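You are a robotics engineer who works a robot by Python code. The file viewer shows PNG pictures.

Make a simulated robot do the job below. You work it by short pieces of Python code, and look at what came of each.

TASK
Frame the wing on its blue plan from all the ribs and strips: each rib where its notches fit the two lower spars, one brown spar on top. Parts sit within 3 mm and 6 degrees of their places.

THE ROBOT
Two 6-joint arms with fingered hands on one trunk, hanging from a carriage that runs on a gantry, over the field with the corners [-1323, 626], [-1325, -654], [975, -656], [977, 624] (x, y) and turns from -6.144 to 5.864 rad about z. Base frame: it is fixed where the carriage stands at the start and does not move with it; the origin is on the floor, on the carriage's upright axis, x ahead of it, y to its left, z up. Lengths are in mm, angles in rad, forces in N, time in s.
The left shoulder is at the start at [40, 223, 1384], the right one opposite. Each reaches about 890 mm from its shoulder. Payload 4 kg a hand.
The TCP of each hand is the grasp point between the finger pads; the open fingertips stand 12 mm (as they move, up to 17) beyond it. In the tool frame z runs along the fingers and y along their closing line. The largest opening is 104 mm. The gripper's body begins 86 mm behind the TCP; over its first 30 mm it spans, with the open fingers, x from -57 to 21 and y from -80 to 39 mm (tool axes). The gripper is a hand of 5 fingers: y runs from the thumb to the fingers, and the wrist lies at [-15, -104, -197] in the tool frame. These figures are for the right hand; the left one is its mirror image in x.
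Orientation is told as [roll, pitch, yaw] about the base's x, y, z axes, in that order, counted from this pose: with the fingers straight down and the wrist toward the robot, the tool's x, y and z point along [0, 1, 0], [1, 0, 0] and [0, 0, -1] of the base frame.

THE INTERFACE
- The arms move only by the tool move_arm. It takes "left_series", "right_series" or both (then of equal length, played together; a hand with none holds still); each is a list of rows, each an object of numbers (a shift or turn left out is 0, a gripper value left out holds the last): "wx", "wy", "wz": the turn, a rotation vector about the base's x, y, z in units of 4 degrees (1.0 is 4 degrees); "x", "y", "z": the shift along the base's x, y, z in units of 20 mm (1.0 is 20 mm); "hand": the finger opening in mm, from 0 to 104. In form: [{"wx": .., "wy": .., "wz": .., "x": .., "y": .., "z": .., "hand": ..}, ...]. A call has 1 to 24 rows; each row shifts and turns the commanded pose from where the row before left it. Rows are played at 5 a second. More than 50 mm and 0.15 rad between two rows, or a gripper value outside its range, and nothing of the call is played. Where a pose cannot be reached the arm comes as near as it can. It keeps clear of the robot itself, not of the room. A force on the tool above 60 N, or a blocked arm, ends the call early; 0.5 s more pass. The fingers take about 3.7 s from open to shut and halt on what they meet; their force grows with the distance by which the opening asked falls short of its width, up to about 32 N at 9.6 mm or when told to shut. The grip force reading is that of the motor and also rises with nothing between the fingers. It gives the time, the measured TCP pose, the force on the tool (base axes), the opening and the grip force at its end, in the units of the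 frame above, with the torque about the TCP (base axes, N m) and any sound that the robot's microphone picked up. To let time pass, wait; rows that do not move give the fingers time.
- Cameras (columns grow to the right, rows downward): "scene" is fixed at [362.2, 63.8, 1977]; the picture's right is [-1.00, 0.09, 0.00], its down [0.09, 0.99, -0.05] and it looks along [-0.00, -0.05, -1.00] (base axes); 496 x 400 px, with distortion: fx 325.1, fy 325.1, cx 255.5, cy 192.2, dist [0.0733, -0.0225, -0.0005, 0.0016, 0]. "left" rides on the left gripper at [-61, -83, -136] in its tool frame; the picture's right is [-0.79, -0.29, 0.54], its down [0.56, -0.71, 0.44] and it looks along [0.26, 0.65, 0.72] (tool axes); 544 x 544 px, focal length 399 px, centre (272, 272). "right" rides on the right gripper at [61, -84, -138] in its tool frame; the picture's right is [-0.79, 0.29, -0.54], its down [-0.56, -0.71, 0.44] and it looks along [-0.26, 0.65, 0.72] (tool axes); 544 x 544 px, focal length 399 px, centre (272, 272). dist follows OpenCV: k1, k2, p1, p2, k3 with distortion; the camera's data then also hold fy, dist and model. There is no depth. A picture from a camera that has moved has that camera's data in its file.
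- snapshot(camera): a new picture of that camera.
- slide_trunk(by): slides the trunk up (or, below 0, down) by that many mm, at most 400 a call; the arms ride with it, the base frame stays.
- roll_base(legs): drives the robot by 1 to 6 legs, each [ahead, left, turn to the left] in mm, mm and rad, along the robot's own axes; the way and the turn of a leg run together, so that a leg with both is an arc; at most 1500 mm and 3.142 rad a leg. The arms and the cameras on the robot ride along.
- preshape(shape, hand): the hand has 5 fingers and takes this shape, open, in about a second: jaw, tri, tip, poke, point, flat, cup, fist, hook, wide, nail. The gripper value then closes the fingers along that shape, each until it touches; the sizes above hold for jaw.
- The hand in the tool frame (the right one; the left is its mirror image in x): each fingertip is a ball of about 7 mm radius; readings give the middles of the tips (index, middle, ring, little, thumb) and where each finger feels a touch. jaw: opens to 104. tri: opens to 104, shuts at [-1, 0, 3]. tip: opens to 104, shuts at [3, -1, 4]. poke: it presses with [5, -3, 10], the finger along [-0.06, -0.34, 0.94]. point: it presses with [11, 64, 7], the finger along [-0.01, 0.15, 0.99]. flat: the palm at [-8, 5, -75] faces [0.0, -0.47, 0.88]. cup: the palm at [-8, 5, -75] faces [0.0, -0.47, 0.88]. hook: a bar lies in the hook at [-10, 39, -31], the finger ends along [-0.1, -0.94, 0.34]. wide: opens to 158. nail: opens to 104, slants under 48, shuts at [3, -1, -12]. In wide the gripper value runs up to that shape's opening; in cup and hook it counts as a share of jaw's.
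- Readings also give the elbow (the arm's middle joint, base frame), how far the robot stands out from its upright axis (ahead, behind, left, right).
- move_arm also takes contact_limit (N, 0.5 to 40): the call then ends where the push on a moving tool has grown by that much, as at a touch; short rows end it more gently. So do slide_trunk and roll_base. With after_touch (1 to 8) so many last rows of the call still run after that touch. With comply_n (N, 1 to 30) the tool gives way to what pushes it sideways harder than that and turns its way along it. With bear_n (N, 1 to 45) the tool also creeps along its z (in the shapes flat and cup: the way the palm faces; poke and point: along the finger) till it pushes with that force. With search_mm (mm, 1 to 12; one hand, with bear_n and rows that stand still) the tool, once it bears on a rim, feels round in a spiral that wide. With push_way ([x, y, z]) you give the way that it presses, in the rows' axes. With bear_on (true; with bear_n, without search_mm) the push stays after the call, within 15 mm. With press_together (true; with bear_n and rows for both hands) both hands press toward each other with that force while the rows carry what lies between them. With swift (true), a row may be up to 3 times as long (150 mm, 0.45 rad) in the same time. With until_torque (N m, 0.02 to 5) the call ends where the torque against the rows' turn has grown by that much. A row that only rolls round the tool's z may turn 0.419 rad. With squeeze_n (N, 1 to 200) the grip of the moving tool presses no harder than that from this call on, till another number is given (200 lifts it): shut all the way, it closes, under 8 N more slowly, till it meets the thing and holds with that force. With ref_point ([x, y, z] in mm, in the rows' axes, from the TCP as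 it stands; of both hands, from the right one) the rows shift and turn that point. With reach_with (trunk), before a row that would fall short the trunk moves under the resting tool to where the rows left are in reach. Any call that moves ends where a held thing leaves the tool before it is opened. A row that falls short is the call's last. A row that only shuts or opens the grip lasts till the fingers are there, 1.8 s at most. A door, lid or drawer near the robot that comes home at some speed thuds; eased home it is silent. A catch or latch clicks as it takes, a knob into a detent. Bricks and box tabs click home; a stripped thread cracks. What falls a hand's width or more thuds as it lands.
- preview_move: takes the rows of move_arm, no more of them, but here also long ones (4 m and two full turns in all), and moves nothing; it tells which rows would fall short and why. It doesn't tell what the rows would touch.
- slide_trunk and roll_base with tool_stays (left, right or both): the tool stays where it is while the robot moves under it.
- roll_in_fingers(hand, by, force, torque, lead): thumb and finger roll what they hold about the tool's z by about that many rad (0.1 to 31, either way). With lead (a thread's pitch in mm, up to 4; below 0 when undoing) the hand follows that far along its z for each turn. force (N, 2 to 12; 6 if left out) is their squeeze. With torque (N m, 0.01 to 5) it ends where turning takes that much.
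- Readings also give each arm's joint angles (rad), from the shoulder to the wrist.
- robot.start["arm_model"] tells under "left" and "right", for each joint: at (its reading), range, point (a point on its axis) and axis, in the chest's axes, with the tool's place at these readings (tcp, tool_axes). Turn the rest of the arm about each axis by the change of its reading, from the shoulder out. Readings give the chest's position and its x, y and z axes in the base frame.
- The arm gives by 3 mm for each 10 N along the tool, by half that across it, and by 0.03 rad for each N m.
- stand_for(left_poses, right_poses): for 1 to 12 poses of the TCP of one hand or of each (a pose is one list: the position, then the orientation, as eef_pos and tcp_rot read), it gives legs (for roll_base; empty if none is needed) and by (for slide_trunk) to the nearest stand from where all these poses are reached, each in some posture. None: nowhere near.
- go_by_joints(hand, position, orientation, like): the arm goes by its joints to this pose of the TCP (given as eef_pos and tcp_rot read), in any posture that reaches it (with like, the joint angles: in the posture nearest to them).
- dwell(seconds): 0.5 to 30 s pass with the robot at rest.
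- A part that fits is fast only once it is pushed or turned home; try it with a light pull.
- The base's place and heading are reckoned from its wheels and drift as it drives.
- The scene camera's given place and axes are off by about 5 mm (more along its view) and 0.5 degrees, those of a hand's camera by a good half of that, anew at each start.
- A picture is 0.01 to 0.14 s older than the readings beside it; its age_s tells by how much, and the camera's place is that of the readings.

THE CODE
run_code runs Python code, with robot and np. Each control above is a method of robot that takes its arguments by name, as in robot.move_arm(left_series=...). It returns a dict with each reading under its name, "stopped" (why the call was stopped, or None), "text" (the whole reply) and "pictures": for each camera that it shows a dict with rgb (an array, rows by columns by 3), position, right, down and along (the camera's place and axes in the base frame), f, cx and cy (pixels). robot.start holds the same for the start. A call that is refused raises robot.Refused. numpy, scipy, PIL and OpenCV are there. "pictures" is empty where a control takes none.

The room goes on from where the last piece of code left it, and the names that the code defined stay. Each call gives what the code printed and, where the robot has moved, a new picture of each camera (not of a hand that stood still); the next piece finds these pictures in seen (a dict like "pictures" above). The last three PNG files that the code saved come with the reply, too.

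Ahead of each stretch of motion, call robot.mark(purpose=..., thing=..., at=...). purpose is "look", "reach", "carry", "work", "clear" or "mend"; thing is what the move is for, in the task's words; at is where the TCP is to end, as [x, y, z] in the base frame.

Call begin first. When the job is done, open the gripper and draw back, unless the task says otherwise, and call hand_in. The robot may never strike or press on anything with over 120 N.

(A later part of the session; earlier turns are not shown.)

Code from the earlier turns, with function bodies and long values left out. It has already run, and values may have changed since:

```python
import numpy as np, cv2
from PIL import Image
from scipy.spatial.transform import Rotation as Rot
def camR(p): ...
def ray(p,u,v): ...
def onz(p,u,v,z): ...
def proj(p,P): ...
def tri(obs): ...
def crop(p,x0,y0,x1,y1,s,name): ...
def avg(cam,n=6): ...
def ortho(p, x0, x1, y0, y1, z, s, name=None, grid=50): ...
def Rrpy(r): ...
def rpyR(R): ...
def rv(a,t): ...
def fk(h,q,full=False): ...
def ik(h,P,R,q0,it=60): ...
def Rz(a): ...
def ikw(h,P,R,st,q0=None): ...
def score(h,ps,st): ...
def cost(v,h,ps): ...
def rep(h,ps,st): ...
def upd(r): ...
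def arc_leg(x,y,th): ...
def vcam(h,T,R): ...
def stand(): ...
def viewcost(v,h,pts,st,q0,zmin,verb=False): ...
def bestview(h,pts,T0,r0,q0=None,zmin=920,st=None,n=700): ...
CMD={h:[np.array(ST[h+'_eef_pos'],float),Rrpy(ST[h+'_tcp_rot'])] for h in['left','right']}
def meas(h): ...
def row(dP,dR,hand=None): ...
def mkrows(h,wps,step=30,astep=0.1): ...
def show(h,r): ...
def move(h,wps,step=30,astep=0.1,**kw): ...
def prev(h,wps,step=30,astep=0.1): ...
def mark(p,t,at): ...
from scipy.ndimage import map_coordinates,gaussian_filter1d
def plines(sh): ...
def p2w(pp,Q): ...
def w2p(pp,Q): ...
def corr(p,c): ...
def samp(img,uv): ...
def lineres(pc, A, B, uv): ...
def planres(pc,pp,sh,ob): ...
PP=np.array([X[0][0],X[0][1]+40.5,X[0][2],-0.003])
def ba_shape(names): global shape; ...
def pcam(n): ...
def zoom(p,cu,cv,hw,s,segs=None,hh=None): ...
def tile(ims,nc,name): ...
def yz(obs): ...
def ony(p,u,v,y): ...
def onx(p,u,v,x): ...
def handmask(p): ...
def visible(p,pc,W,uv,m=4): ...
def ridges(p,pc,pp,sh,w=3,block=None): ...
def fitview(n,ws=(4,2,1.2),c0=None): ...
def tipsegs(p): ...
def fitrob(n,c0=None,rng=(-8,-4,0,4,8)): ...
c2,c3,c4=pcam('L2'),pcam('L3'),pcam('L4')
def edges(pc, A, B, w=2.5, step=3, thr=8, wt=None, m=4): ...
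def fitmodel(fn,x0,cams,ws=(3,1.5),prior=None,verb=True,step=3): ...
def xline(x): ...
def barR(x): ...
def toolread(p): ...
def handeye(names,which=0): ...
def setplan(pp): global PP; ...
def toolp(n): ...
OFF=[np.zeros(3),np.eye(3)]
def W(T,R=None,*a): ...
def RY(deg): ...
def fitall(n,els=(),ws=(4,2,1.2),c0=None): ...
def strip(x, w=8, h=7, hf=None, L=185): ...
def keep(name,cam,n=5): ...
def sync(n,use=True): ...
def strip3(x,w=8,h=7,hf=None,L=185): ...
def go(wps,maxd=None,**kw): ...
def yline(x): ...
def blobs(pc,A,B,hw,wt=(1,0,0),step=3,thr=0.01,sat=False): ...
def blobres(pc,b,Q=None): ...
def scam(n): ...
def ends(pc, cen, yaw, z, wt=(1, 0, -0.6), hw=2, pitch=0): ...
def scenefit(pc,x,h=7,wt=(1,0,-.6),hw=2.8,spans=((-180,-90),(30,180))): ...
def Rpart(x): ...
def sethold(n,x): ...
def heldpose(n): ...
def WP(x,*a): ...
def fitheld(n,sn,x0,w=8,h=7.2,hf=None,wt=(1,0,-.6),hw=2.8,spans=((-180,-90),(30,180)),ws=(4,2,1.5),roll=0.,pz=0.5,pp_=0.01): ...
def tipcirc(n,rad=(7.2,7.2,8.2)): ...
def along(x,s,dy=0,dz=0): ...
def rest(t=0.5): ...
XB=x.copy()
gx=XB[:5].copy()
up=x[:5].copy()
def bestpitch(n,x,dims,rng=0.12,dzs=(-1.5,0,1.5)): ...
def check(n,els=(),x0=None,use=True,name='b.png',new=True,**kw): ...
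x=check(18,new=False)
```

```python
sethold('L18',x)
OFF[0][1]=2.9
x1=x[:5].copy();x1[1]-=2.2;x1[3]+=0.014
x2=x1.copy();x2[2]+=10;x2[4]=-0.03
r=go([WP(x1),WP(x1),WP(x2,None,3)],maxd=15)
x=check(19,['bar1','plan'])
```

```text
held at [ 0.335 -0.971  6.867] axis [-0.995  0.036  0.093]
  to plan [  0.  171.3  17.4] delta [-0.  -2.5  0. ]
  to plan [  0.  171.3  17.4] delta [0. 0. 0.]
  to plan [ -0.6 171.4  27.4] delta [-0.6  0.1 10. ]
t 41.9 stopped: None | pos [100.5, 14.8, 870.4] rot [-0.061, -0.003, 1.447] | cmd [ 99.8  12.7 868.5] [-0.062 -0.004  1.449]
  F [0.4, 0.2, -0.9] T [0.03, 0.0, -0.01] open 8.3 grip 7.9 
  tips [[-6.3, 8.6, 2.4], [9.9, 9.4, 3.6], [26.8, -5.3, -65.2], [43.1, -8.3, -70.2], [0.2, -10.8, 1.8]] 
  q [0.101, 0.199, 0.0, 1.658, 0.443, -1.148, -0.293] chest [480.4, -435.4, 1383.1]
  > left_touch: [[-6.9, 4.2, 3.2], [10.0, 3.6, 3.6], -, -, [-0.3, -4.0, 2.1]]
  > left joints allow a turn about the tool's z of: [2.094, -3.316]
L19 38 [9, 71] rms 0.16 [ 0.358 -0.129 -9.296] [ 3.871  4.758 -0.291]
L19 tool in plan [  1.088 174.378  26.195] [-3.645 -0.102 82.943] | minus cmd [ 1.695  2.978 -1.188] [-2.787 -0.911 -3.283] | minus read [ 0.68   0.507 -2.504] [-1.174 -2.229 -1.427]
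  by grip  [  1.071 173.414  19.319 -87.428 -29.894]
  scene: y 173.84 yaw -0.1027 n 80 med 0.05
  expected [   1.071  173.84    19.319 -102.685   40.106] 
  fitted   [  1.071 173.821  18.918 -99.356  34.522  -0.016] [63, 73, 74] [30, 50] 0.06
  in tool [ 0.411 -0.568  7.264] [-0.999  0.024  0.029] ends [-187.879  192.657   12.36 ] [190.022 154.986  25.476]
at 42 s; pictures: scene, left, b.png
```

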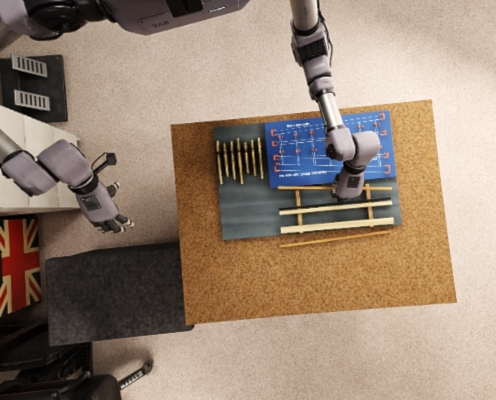

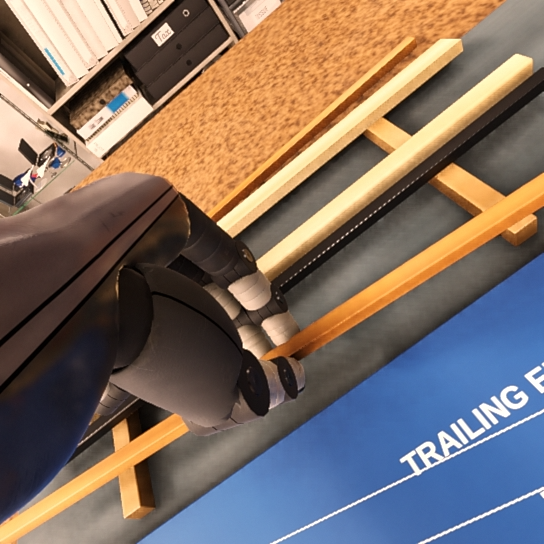

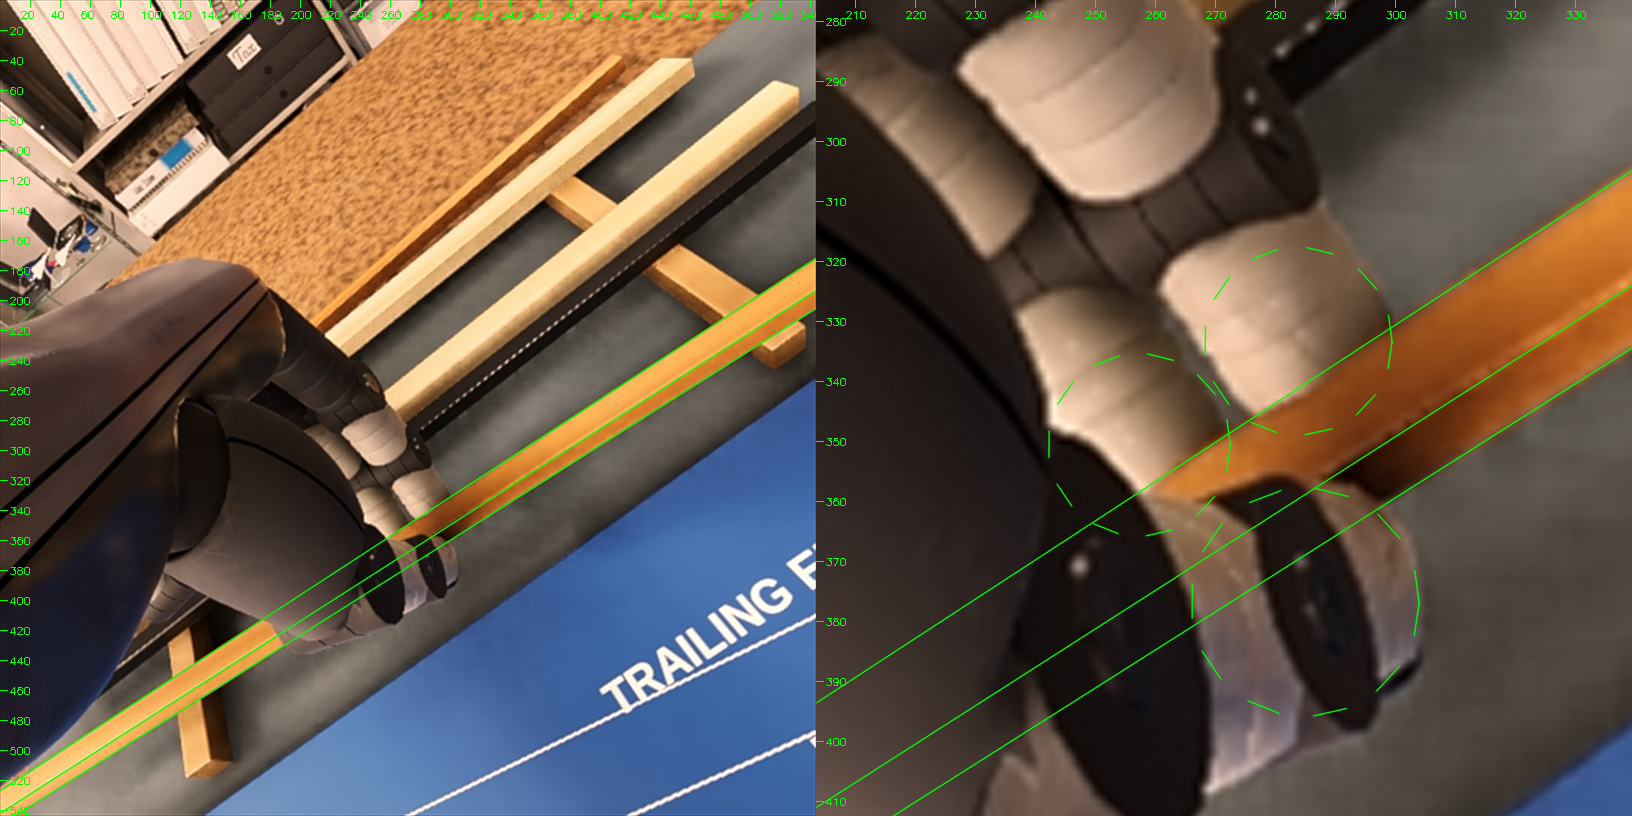

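```python
sethold('L19',x)
from scipy.spatial.transform import Slerp
def smooth(wps,vmax=24,acc=7,hand=None,rfrac=(0,1),amax=0.12,sig=6):
    # rounded path through the waypoints with speed ramps; the turn is spread over the way
    P=np.array([CMD['left'][0]]+[w[0] for w in wps]);d=np.r_[0,np.cumsum(np.linalg.norm(np.diff(P,axis=0),axis=1)+1e-6)]
    s=np.arange(0,d[-1]+.5,0.5);s[-1]=d[-1];Q=np.stack([np.interp(s,d,P[:,k]) for k in range(3)],1);m=min(len(Q)-1,int(sig*8))
    E=np.vstack([2*Q[0]-Q[m:0:-1],Q,2*Q[-1]-Q[-2:-m-2:-1]]);Q=gaussian_filter1d(E,sig*2,axis=0)[m:m+len(Q)];Q[-1]=P[-1]
    R0_=CMD['left'][1];rvv=Rot.from_matrix(wps[-1][1]@R0_.T).as_rotvec();n=1
    while True:
        i=np.arange(n);v=np.minimum(np.minimum((i+.7)*acc,(n-i-.3)*acc),vmax)
        t=np.cumsum(v)/v.sum();fr=np.clip((t-rfrac[0])/(rfrac[1]-rfrac[0]),0,1)
        if v.sum()>=d[-1] and np.diff(np.r_[0,fr]).max()*np.linalg.norm(rvv)<=amax:break
        n+=1
    assert n<=24,n
    return [(np.array([np.interp(ti*d[-1],s,Q[:,k]) for k in range(3)]),Rot.from_rotvec(rvv*f_).as_matrix()@R0_,hand,50) for ti,f_ in zip(t,fr)]
def glide(wps,zmin=None,kw={},**k):
    pts=smooth(wps,**k);Z=np.array([w2p(PP,p[0])+OFF[0] for p in pts]);print('  %d rows'%len(pts),Z[[0,len(Z)//3,2*len(Z)//3,-1]].round(1).tolist())
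    if zmin is not None: assert Z[:,2].min()>=zmin
    return move('left',pts,astep=0.149,**kw)
OFF[0]=np.array([1.7,2.7,-1.7]);OFF[1]=Rot.from_rotvec([-.002,-.001,-0.002]).as_matrix()
mark('carry','lower brown spar',WP([0,0,4.5,0,0])[0])
r=glide([WP([1,160,28,-.09,0]),WP([0,0,26,0,0]),WP([0,0,9,0,0])],zmin=14,rfrac=(0,.85))
BLOCK={2,3};x=check(20);print(ends(scam('S20'),x,x[3],x[2]+7))
```

```text
held at [ 0.411 -0.568  7.264] axis [-0.999  0.024  0.029]
  12 rows [[1.1, 170.5, 28.2], [0.9, 101.9, 34.5], [0.3, 15.7, 33.5], [0.2, 0.6, 16.3]]
t 44.7 stopped: None | pos [100.3, -159.9, 859.8] rot [-0.032, -0.003, 1.548] | cmd [  98.7 -160.8  859.1] [-0.028 -0.003  1.547]
  F [-0.3, -0.5, -0.4] T [0.0, -0.01, -0.02] open 8.0 grip 7.8 
  tips [[-6.2, 10.2, 4.3], [9.9, 9.4, 3.6], [27.2, -3.9, -66.1], [42.8, -7.3, -71.6], [0.2, -10.8, 1.8]] 
  q [-0.469, 0.387, 0.0, 2.077, 0.386, -0.927, -0.017] chest [480.4, -435.4, 1383.1]
  > left_touch: [[-6.2, 3.7, 3.2], [10.3, 4.5, 1.0], -, -, [0.9, -4.2, 2.9]]
  > left joints allow a turn about the tool's z of: [1.92, -2.443]
L20 492 [] rms 0.12 [ 0.655 -0.967 -9.516] [3.784 4.365 0.161]
L20 tool in plan [ 0.381  0.572 16.86 ] [-1.807 -0.05  88.815] | minus cmd [ 1.868  2.716 -1.114] [-2.134 -3.443  1.165] | minus read [ 0.593  1.151 -1.663] [-1.367 -0.496 -0.725]
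  by grip  [0.188 0.015 9.586 3.167 2.44 ]
  scene: y -0.14 yaw 0.0293 n 80 med 0.20
  expected [  0.188  -0.141   9.586  29.345 -27.56 ] 
  fitted   [  0.188  -0.19    9.951  25.848 -22.958  -0.04 ] [60, 72, 72] [30, 50] 0.07
  in tool [ 0.395 -0.772  6.899] [-0.997  0.046  0.054] ends [-189.699   -5.099   14.313] [190.074   4.719   5.59 ]
(array([-190.838,  193.355]), np.float64(1.2582662143931884))
at 45 s; pictures: scene, left, b.png
```

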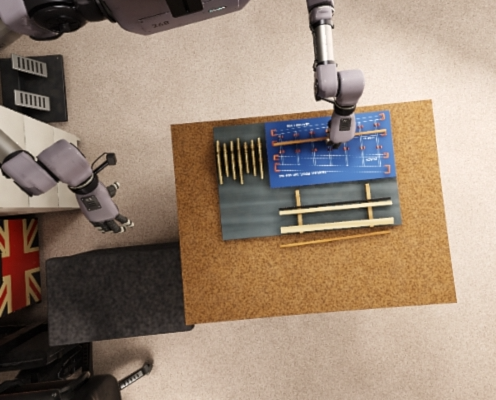

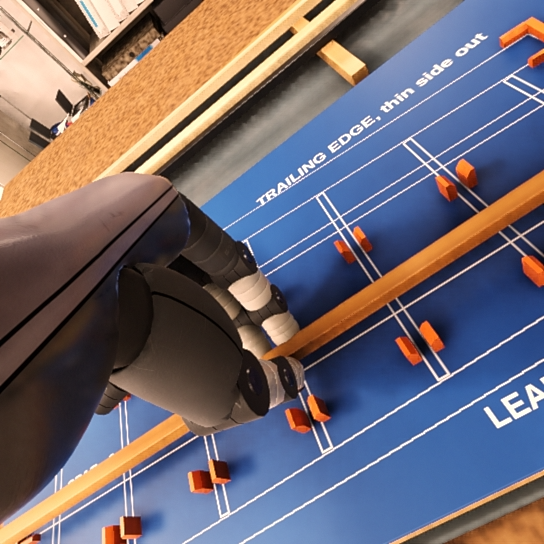

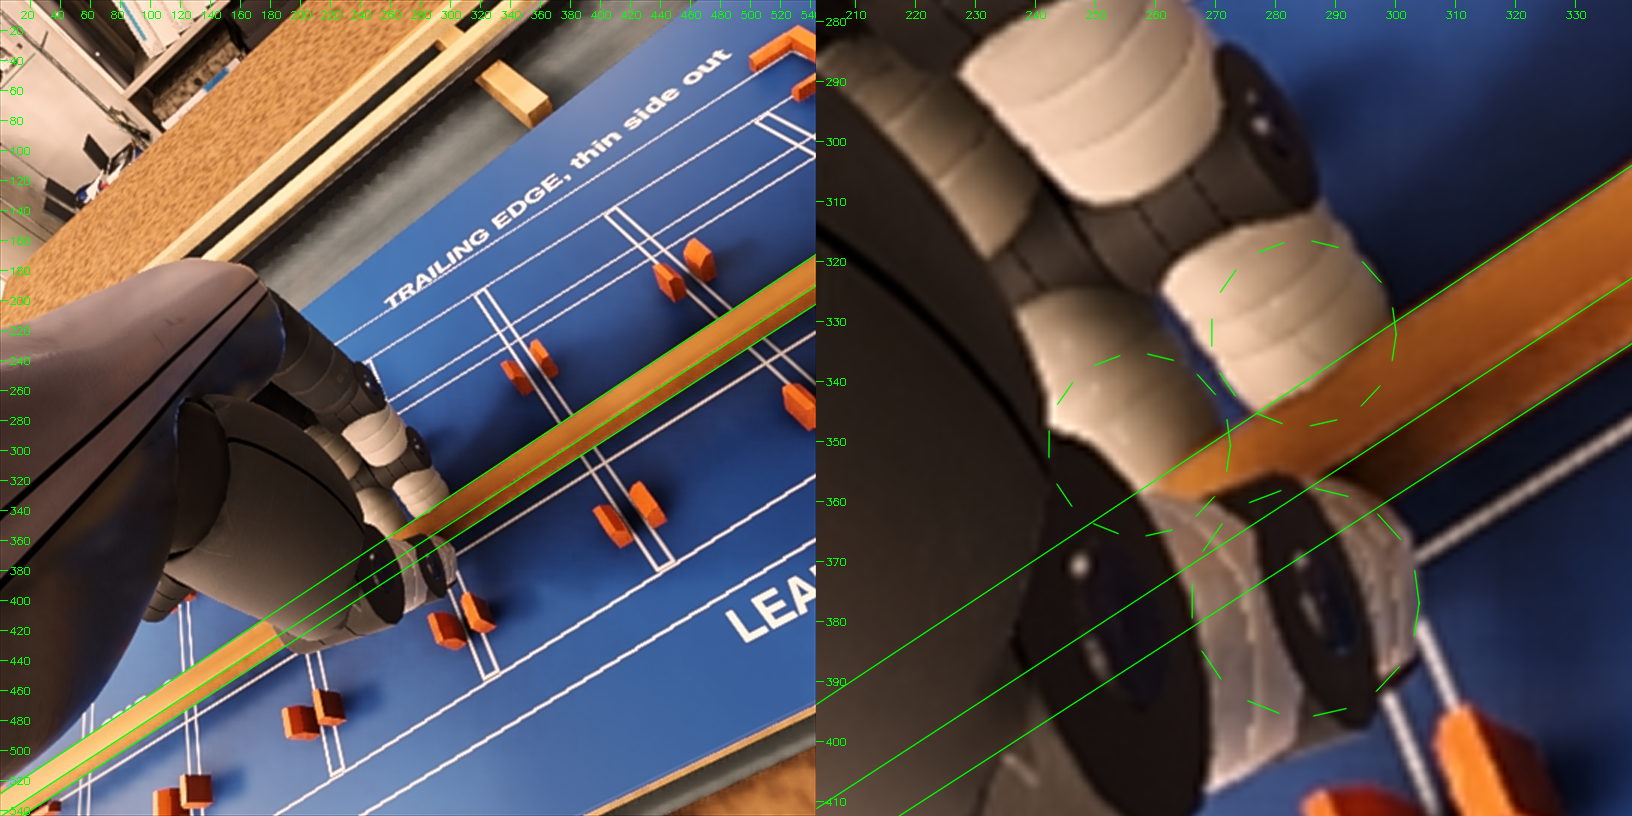

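```python
sethold('L20',x)
r=go([WP([0,0,8.5,0,0])],maxd=4,astep=0.015)
x=check(21);print(ends(scam('S21'),x,x[3],x[2]+7,(0,1,-.6)))
c20=pcam('L21')
tile([zoom(c20,420,343,30,10),zoom(c20,515,40,30,10),zoom(c20,30,514,30,10),zoom(c20,457,180,30,10)],2,'a.png')
```

```text
held at [ 0.395 -0.772  6.899] axis [-0.997  0.046  0.054]
  to plan [-1.8 -2.  16.5] delta [-0.3  0.2 -1.4]
t 45.7 stopped: None | pos [98.9, -157.5, 859.1] rot [-0.051, -0.002, 1.527] | cmd [  98.3 -160.7  857.7] [-0.051 -0.004  1.522]
  F [0.4, 0.1, -0.3] T [-0.02, -0.02, -0.04] open 8.0 grip 7.7 
  tips [[-6.2, 10.2, 4.3], [9.9, 9.4, 3.6], [27.2, -3.9, -66.1], [42.8, -7.3, -71.6], [0.2, -10.8, 1.8]] 
  q [-0.464, 0.415, 0.0, 2.065, 0.443, -0.92, -0.037] chest [480.3, -435.4, 1383.1]
  > left_touch: [[-7.0, 4.2, 3.1], [10.0, 4.0, 2.0], -, -, [0.5, -4.0, 2.1]]
  > left joints allow a turn about the tool's z of: [1.92, -2.443]
L21 490 [] rms 0.12 [ 1.02  -0.784 -8.917] [ 5.648  2.572 -1.777]
L21 tool in plan [-0.582  1.321 14.779] [-2.988  0.062 87.541] | minus cmd [ 1.232  3.281 -1.746] [-5.031 -0.995  4.76 ] | minus read [ 0.86   0.563 -2.584] [-0.425 -1.586 -0.684]
  by grip  [-0.65   0.544  7.87   3.585 -2.455]
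  scene: y 0.78 yaw 0.0074 n 80 med 0.21
  expected [ -0.65    0.779   7.87    7.39  -17.455] 
  fitted   [ -0.65    0.593   7.749   6.049 -13.683  -0.046] [60, 72, 72] [30, 50] 0.07
  in tool [ 0.403 -0.723  7.02 ] [-0.997  0.049  0.066] ends [-190.629   -0.556   10.348] [189.329   1.742   5.149]
(array([-190.333,  192.94 ]), np.float64(1.3036933099934345))
at 46 s; pictures: scene, b.png, a.png
```

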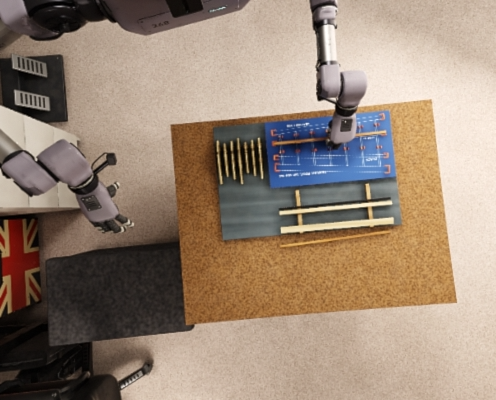

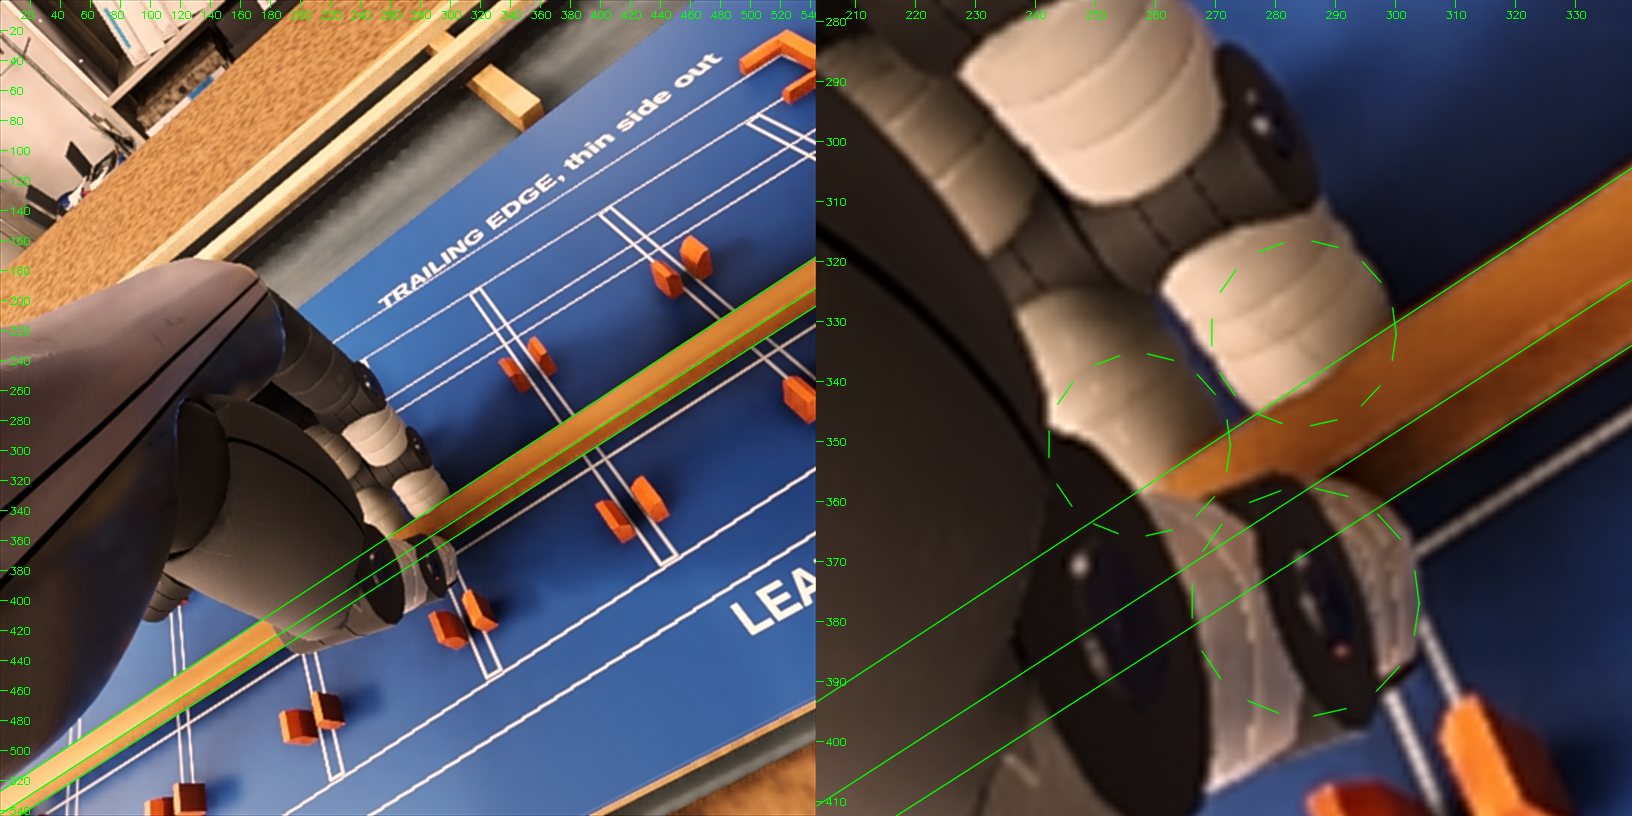

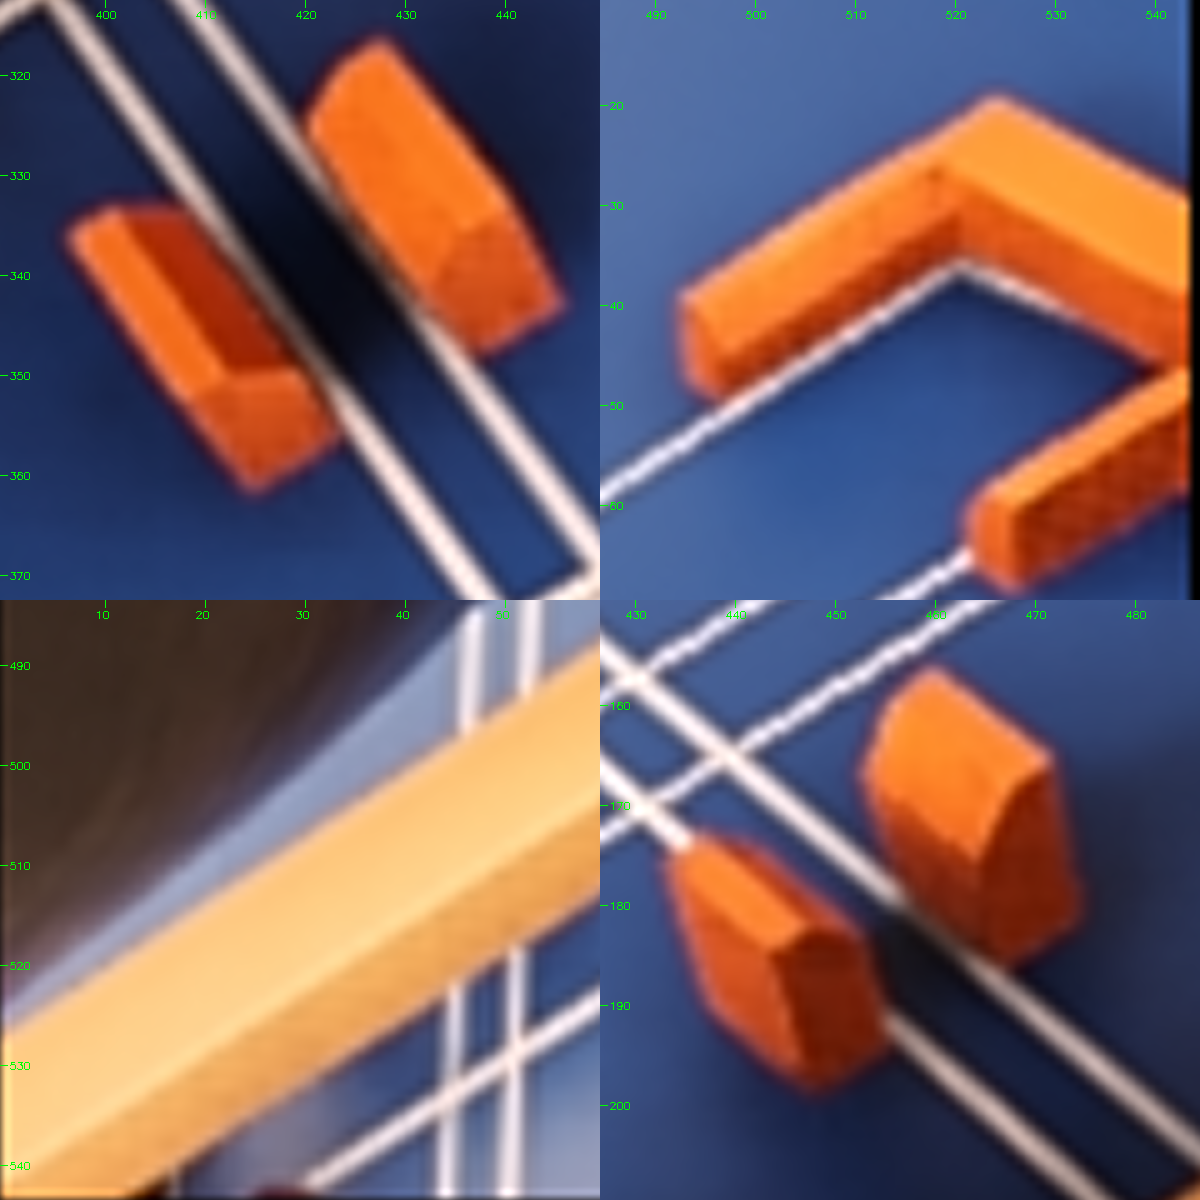

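```python
c=pcam('L21')
a_=onz(c,526,68.5,0);print('TE near wall foot',a_,'top',ony(c,525.6,60,a_[1]))
a_=onz(c,497,49.8,0);print('far wall inner foot',a_,'chamfer start',ony(c,496.7,45.3,a_[1]),'outer foot',onz(c,492.5,46.3,0))
Rt=Rz(np.radians(-6.41));ct=np.array([0,103.8,0])
for z in(4.5,5,5.5):print(z,[((onz(c,u,v,z)-ct)@Rt).round(1) for u,v in[(518,25.7),(543,39),(524,18.7),(543,28.5)]])
print('line corner',(onz(c,520.5,36.2,0)-ct)@Rt)
print(tri([(c,524,18.7),(c3,521.3,265.3)]),tri([(c,526,68.5),(c3,483,305.3)]))
a_=onz(c,414.7,361.8,0);print('clip foot',a_,onz(c,423,356,0),onz(c,438,348,0),onz(c,445.8,343,0),'top',ony(c,408,353,a_[1]),ony(c,412.3,350,a_[1]),'chamfer',ony(c,419,349.3,a_[1]),ony(c,440,332.7,a_[1]),ony(c,435.3,336,a_[1]),ony(c,433,342,a_[1]))
Image.fromarray(np.vstack([np.hstack([ortho(scam(n),x0,x0+70,-25,25,7,9,grid=10) for x0 in(-220,150)]) for n in['S2','S21']])).save('o.png')
```

```text
TE near wall foot [175.26   70.251   0.   ] top [175.23   70.251   5.025]
far wall inner foot [177.92   94.714   0.   ] chamfer start [178.001  94.714   2.705] outer foot [178.677  99.258   0.   ]
4.5 [array([190.7,  12.7,   4.5]), array([190.9,  -6.9,   4.5]), array([195.3,  14.9,   4.5]), array([195.4,  -0.1,   4.5])]
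5 [array([190.3,  12.1,   5. ]), array([190.6,  -7.4,   5. ]), array([194.9,  14.3,   5. ]), array([195. ,  -0.7,   5. ])]
5.5 [array([189.9,  11.4,   5.5]), array([190.2,  -8. ,   5.5]), array([194.5,  13.6,   5.5]), array([194.6,  -1.3,   5.5])]
line corner [189.976   9.795   0.   ]
(array([195.108,  95.754,   5.46 ]), [0.22, 0.22]) (array([174.84 ,  69.417,   0.903]), [0.22, 0.22])
clip foot [ 47.748 -27.755   0.   ] [ 51.745 -27.476   0.   ] [ 58.322 -27.823   0.   ] [ 61.892 -27.717   0.   ] top [ 47.799 -27.755  10.956] [ 49.774 -27.755  11.267] chamfer [ 51.972 -27.755   8.526] [ 61.789 -27.755  11.631] [ 59.713 -27.755  11.281] [ 57.864 -27.755   7.551]
at 46 s; pictures: o.png
```

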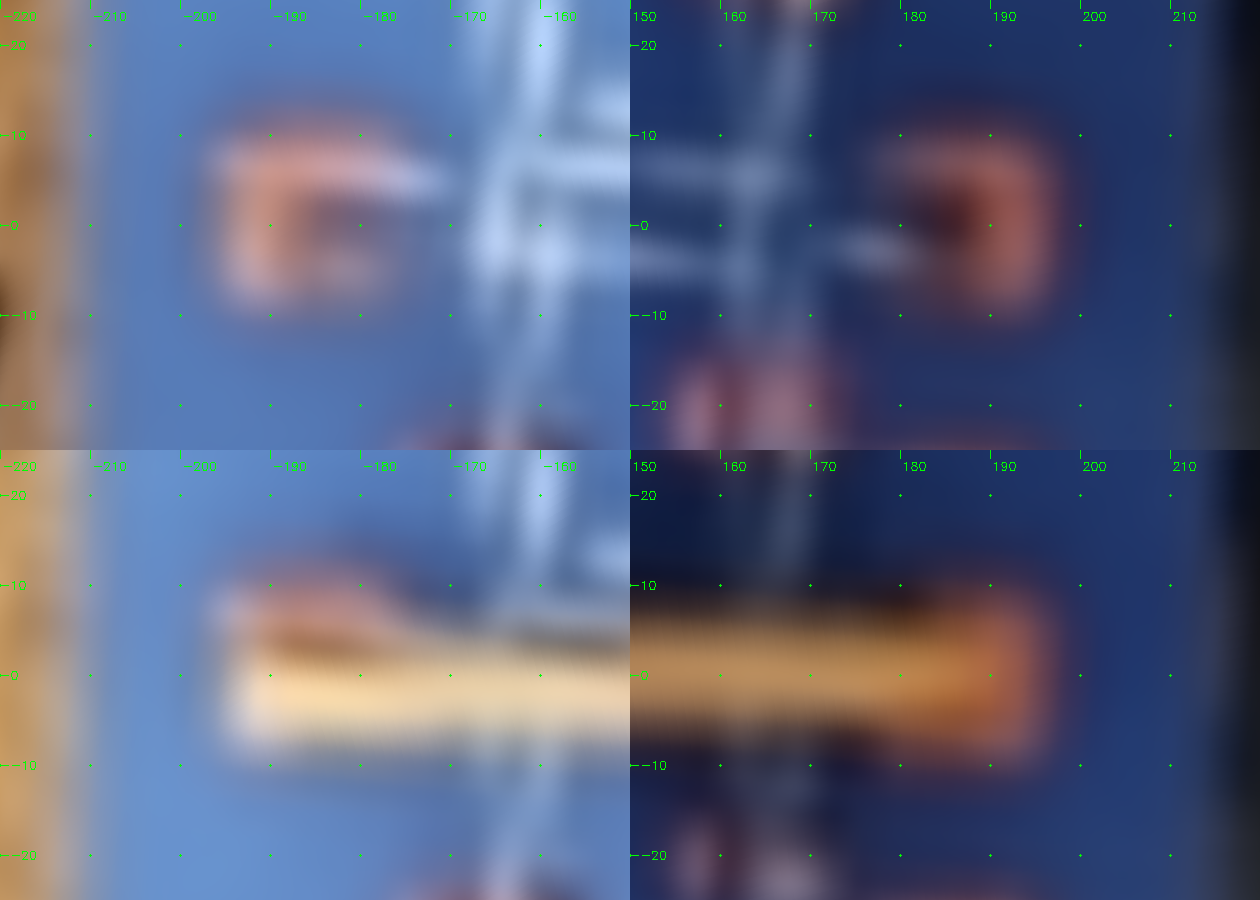

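```python
sethold('L21',x)
r=go([WP([-0.9,-0.2,4.5,-0.001,-0.012],None,2)],maxd=5)
x=check(22)
```

```text
held at [ 0.403 -0.723  7.02 ] axis [-0.997  0.049  0.066]
  to plan [-2.1 -2.8 13.3] delta [-0.3 -0.8 -3.2]
t 46.4 stopped: None | pos [98.7, -158.6, 855.0] rot [-0.054, 0.0, 1.519] | cmd [  98.1 -161.5  854.4] [-0.053 -0.004  1.515]
  F [-0.4, 0.3, 0.5] T [0.01, 0.01, 0.01] open 8.0 grip 8.0 
  tips [[-6.2, 10.2, 4.3], [9.9, 9.4, 3.6], [27.2, -3.9, -66.1], [42.8, -7.3, -71.6], [0.2, -10.8, 1.8]] 
  q [-0.466, 0.415, 0.0, 2.056, 0.454, -0.911, -0.052] chest [480.3, -435.5, 1383.1]
  > left_touch: [[-7.3, 3.8, 3.0], [10.4, 3.5, 1.8], -, -, [0.0, -3.6, 2.0]]
  > left joints allow a turn about the tool's z of: [1.92, -2.443]
L22 493 [] rms 0.12 [ 0.125  0.864 -9.963] [3.621 2.974 0.628]
L22 tool in plan [-0.542  0.316 11.386] [-3.029  0.055 87.069] | minus cmd [ 1.529  3.069 -1.891] [-4.951 -0.017  3.571] | minus read [ 0.152 -0.291 -2.061] [-0.471  0.503 -1.27 ]
  by grip  [ -0.612  -0.411   4.355  -2.19  -12.976]
  scene: y -0.01 yaw -0.0013 n 80 med 0.17
  expected [-0.612 -0.011  4.355 -1.305 -2.976] 
  fitted   [-0.612 -0.2    3.982  0.246 -4.931 -0.049] [62, 71, 72] [30, 50] 0.08
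  in tool [ 0.434 -0.512  7.392] [-0.997  0.051  0.058] ends [-190.609   -0.247    4.918] [189.386  -0.154   3.045]
at 46 s; pictures: scene, left, b.png
```

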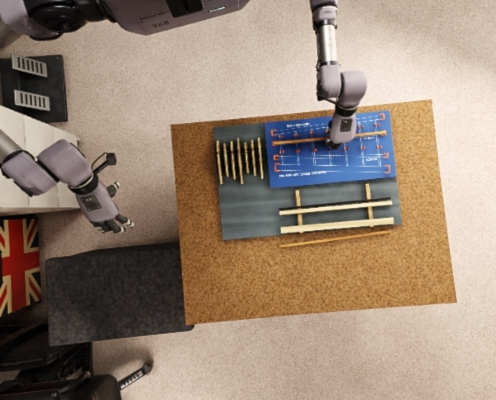

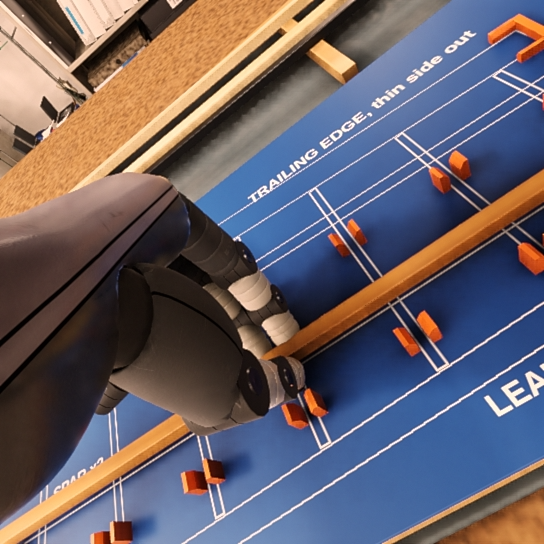

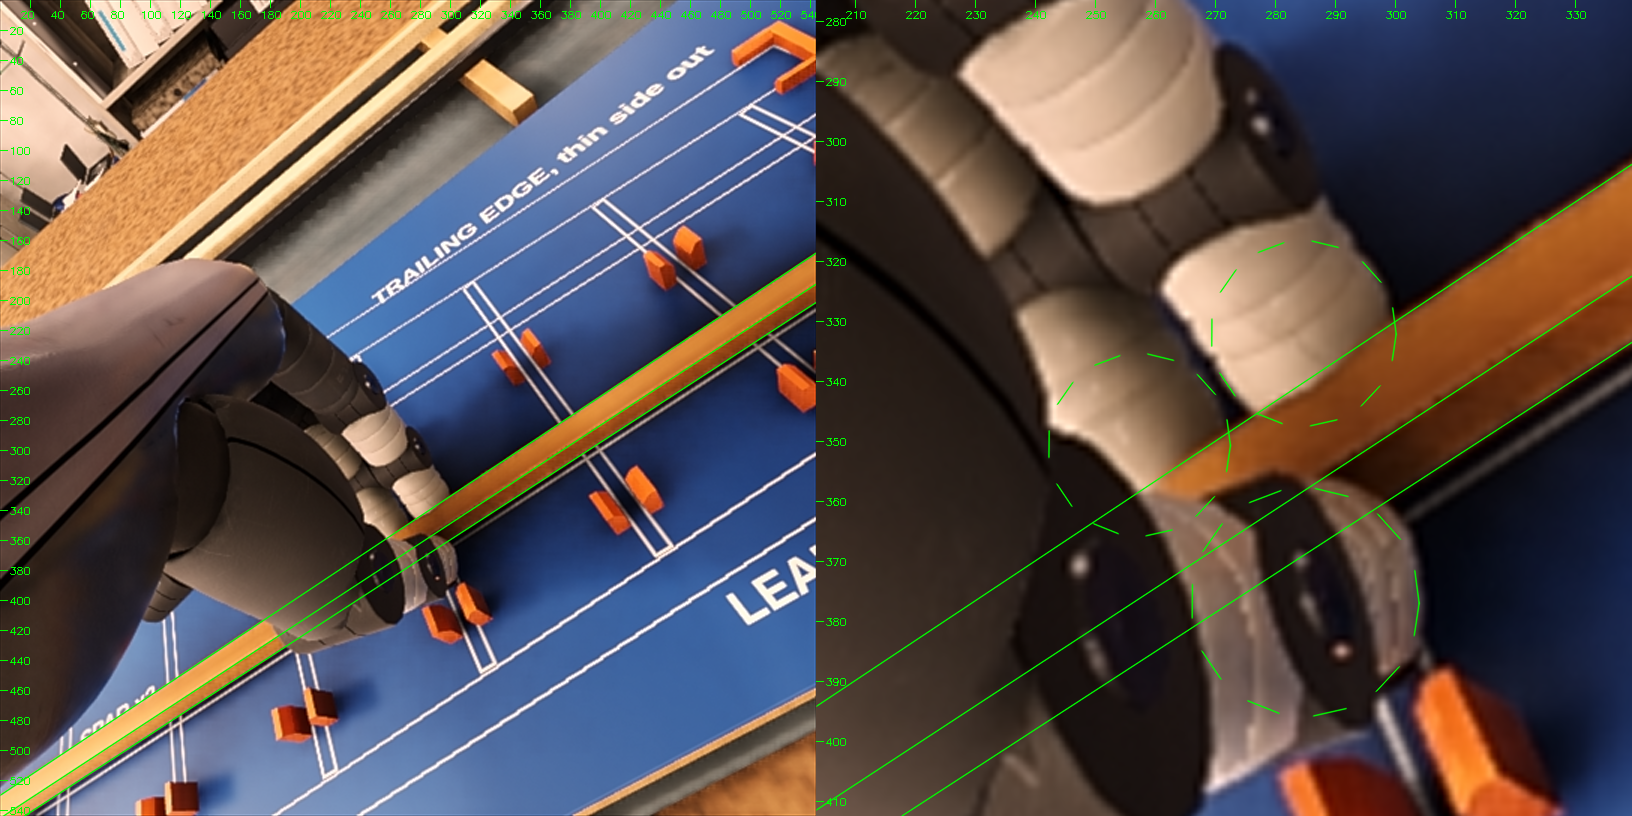

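```python
sethold('L22',x)
w=WP([-0.1,0.2,4.0,0,-0.005],11.5)
mark('clear','lower brown spar',w[0])
r=go([w,w,w],maxd=2)
x=check(23,x0=[0,0,1,0,0])
```

```text
held at [ 0.434 -0.512  7.392] axis [-0.997  0.051  0.058]
  to plan [-1.6 -2.4 13.3] delta [0.5 0.4 0. ]
  to plan [-1.6 -2.4 13.3] delta [0. 0. 0.]
  to plan [-1.6 -2.4 13.3] delta [0. 0. 0.]
t 47.3 stopped: None | pos [98.0, -160.1, 854.7] rot [-0.054, -0.002, 1.519] | cmd [  98.6 -161.1  854.4] [-0.052 -0.004  1.514]
  F [-0.5, 1.1, 0.0] T [-0.02, 0.02, 0.0] open 12.5 grip 0.0 
  tips [[-6.4, 10.9, 4.5], [10.6, 9.2, 3.1], [27.2, -3.9, -66.1], [42.8, -7.3, -71.6], [-0.3, -12.1, 1.9]] 
  q [-0.466, 0.412, 0.0, 2.056, 0.45, -0.913, -0.054] chest [480.4, -435.4, 1383.1]
  > left_mean force: [-0.18, 0.22, -0.33]
  > right_mean force: [0.06, -0.07, -0.04]
  > left joints allow a turn about the tool's z of: [1.92, -2.443]
L23 495 [] rms 0.11 [ 0.321 -0.68  -9.03 ] [ 3.558  2.136 -0.362]
L23 tool in plan [ 0.499  0.218 11.34 ] [-3.014  0.058 87.057] | minus cmd [ 2.058  2.571 -1.955] [-4.991  0.174  3.606] | minus read [ 1.405  1.223 -1.937] [-1.186  0.651 -0.802]
  by grip  [0. 0. 1. 0. 0.]
  scene: y -0.98 yaw 0.0086 n 80 med 0.16
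  expected [ 0.    -0.985  2.5    8.609 15.   ] 
  fitted   [ 0.    -0.939  2.476  9.316 -0.169 -0.113] [38, 61, 38] [30, 50] 0.19
  in tool [ 0.905 -1.173  8.83 ] [-0.997  0.061  0.053] ends [-189.992   -2.709    2.508] [189.992   0.831   2.444]
at 47 s; pictures: scene, left, b.png
```

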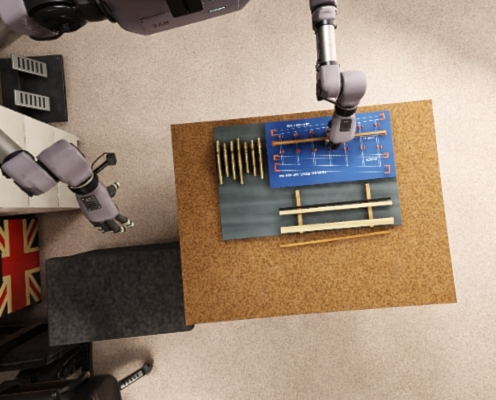

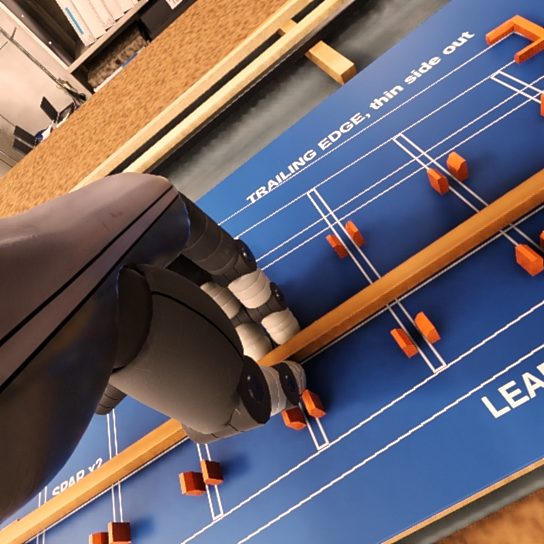

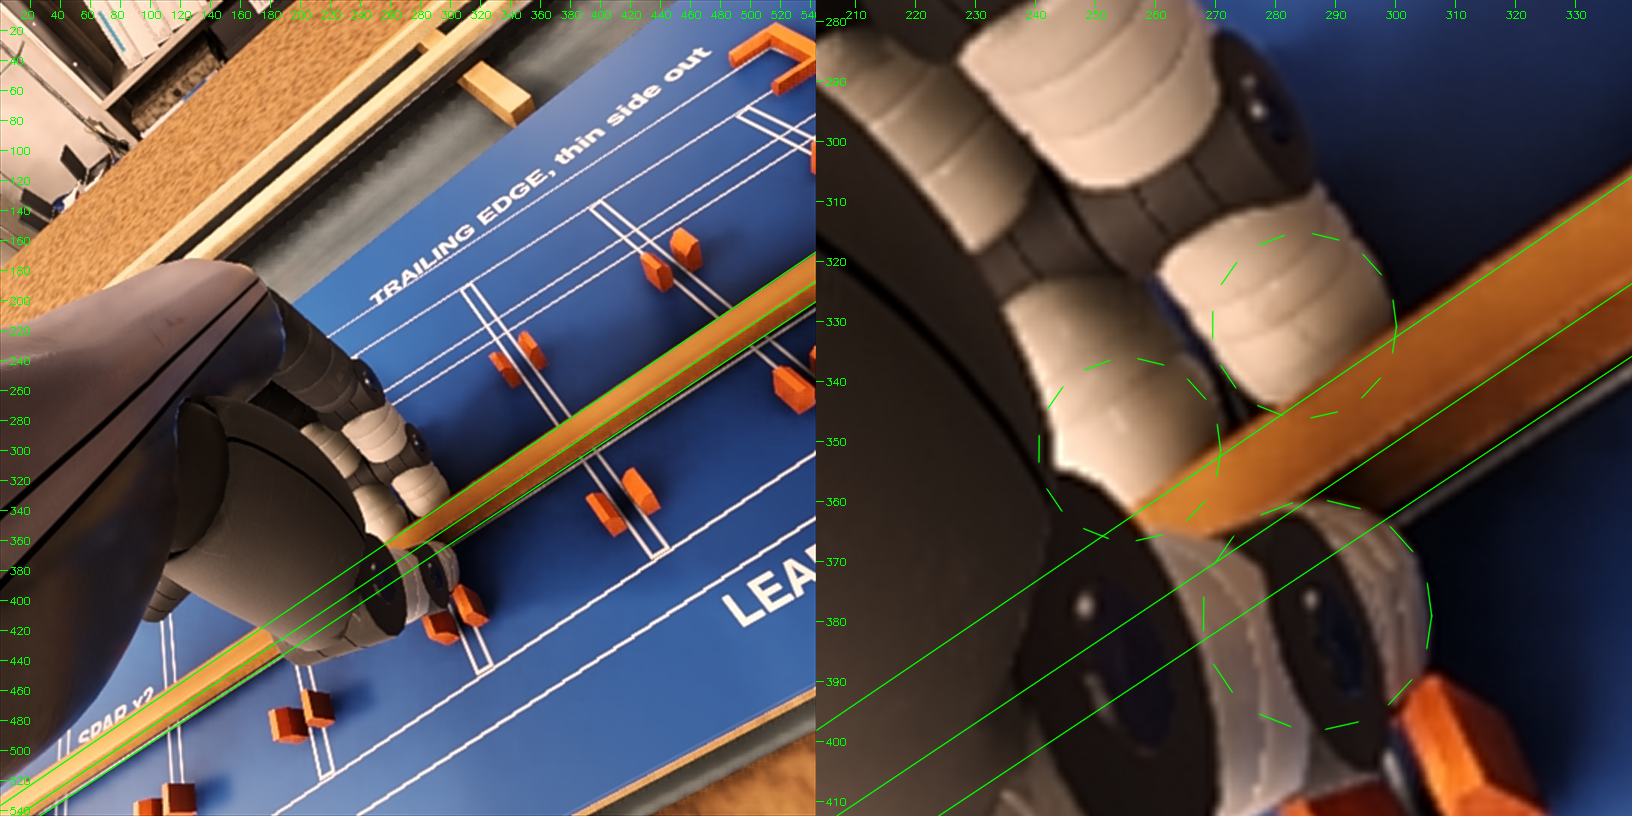

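```python
x=check(23,x0=[0,0,4,0,0],new=False)
Image.fromarray(np.vstack([np.hstack([ortho(scam(n),x0,x0+70,-25,25,7,9,grid=10) for x0 in(-220,150)]) for n in['S22','S23']])).save('o.png')
```

```text
by grip  [0. 0. 4. 0. 0.]
  scene: y -0.44 yaw 0.0089 n 80 med 0.16
  expected [  0.     -0.438   4.      8.923 -10.   ] 
  fitted   [ 0.    -0.797  3.659  8.527 -9.669 -0.073] [66, 65, 70] [30, 50] 0.11
  in tool [ 0.85  -1.032  7.648] [-0.996  0.06   0.062] ends [-189.984   -2.418    5.496] [189.984   0.823   1.822]
at 47 s; pictures: b.png, o.png
```

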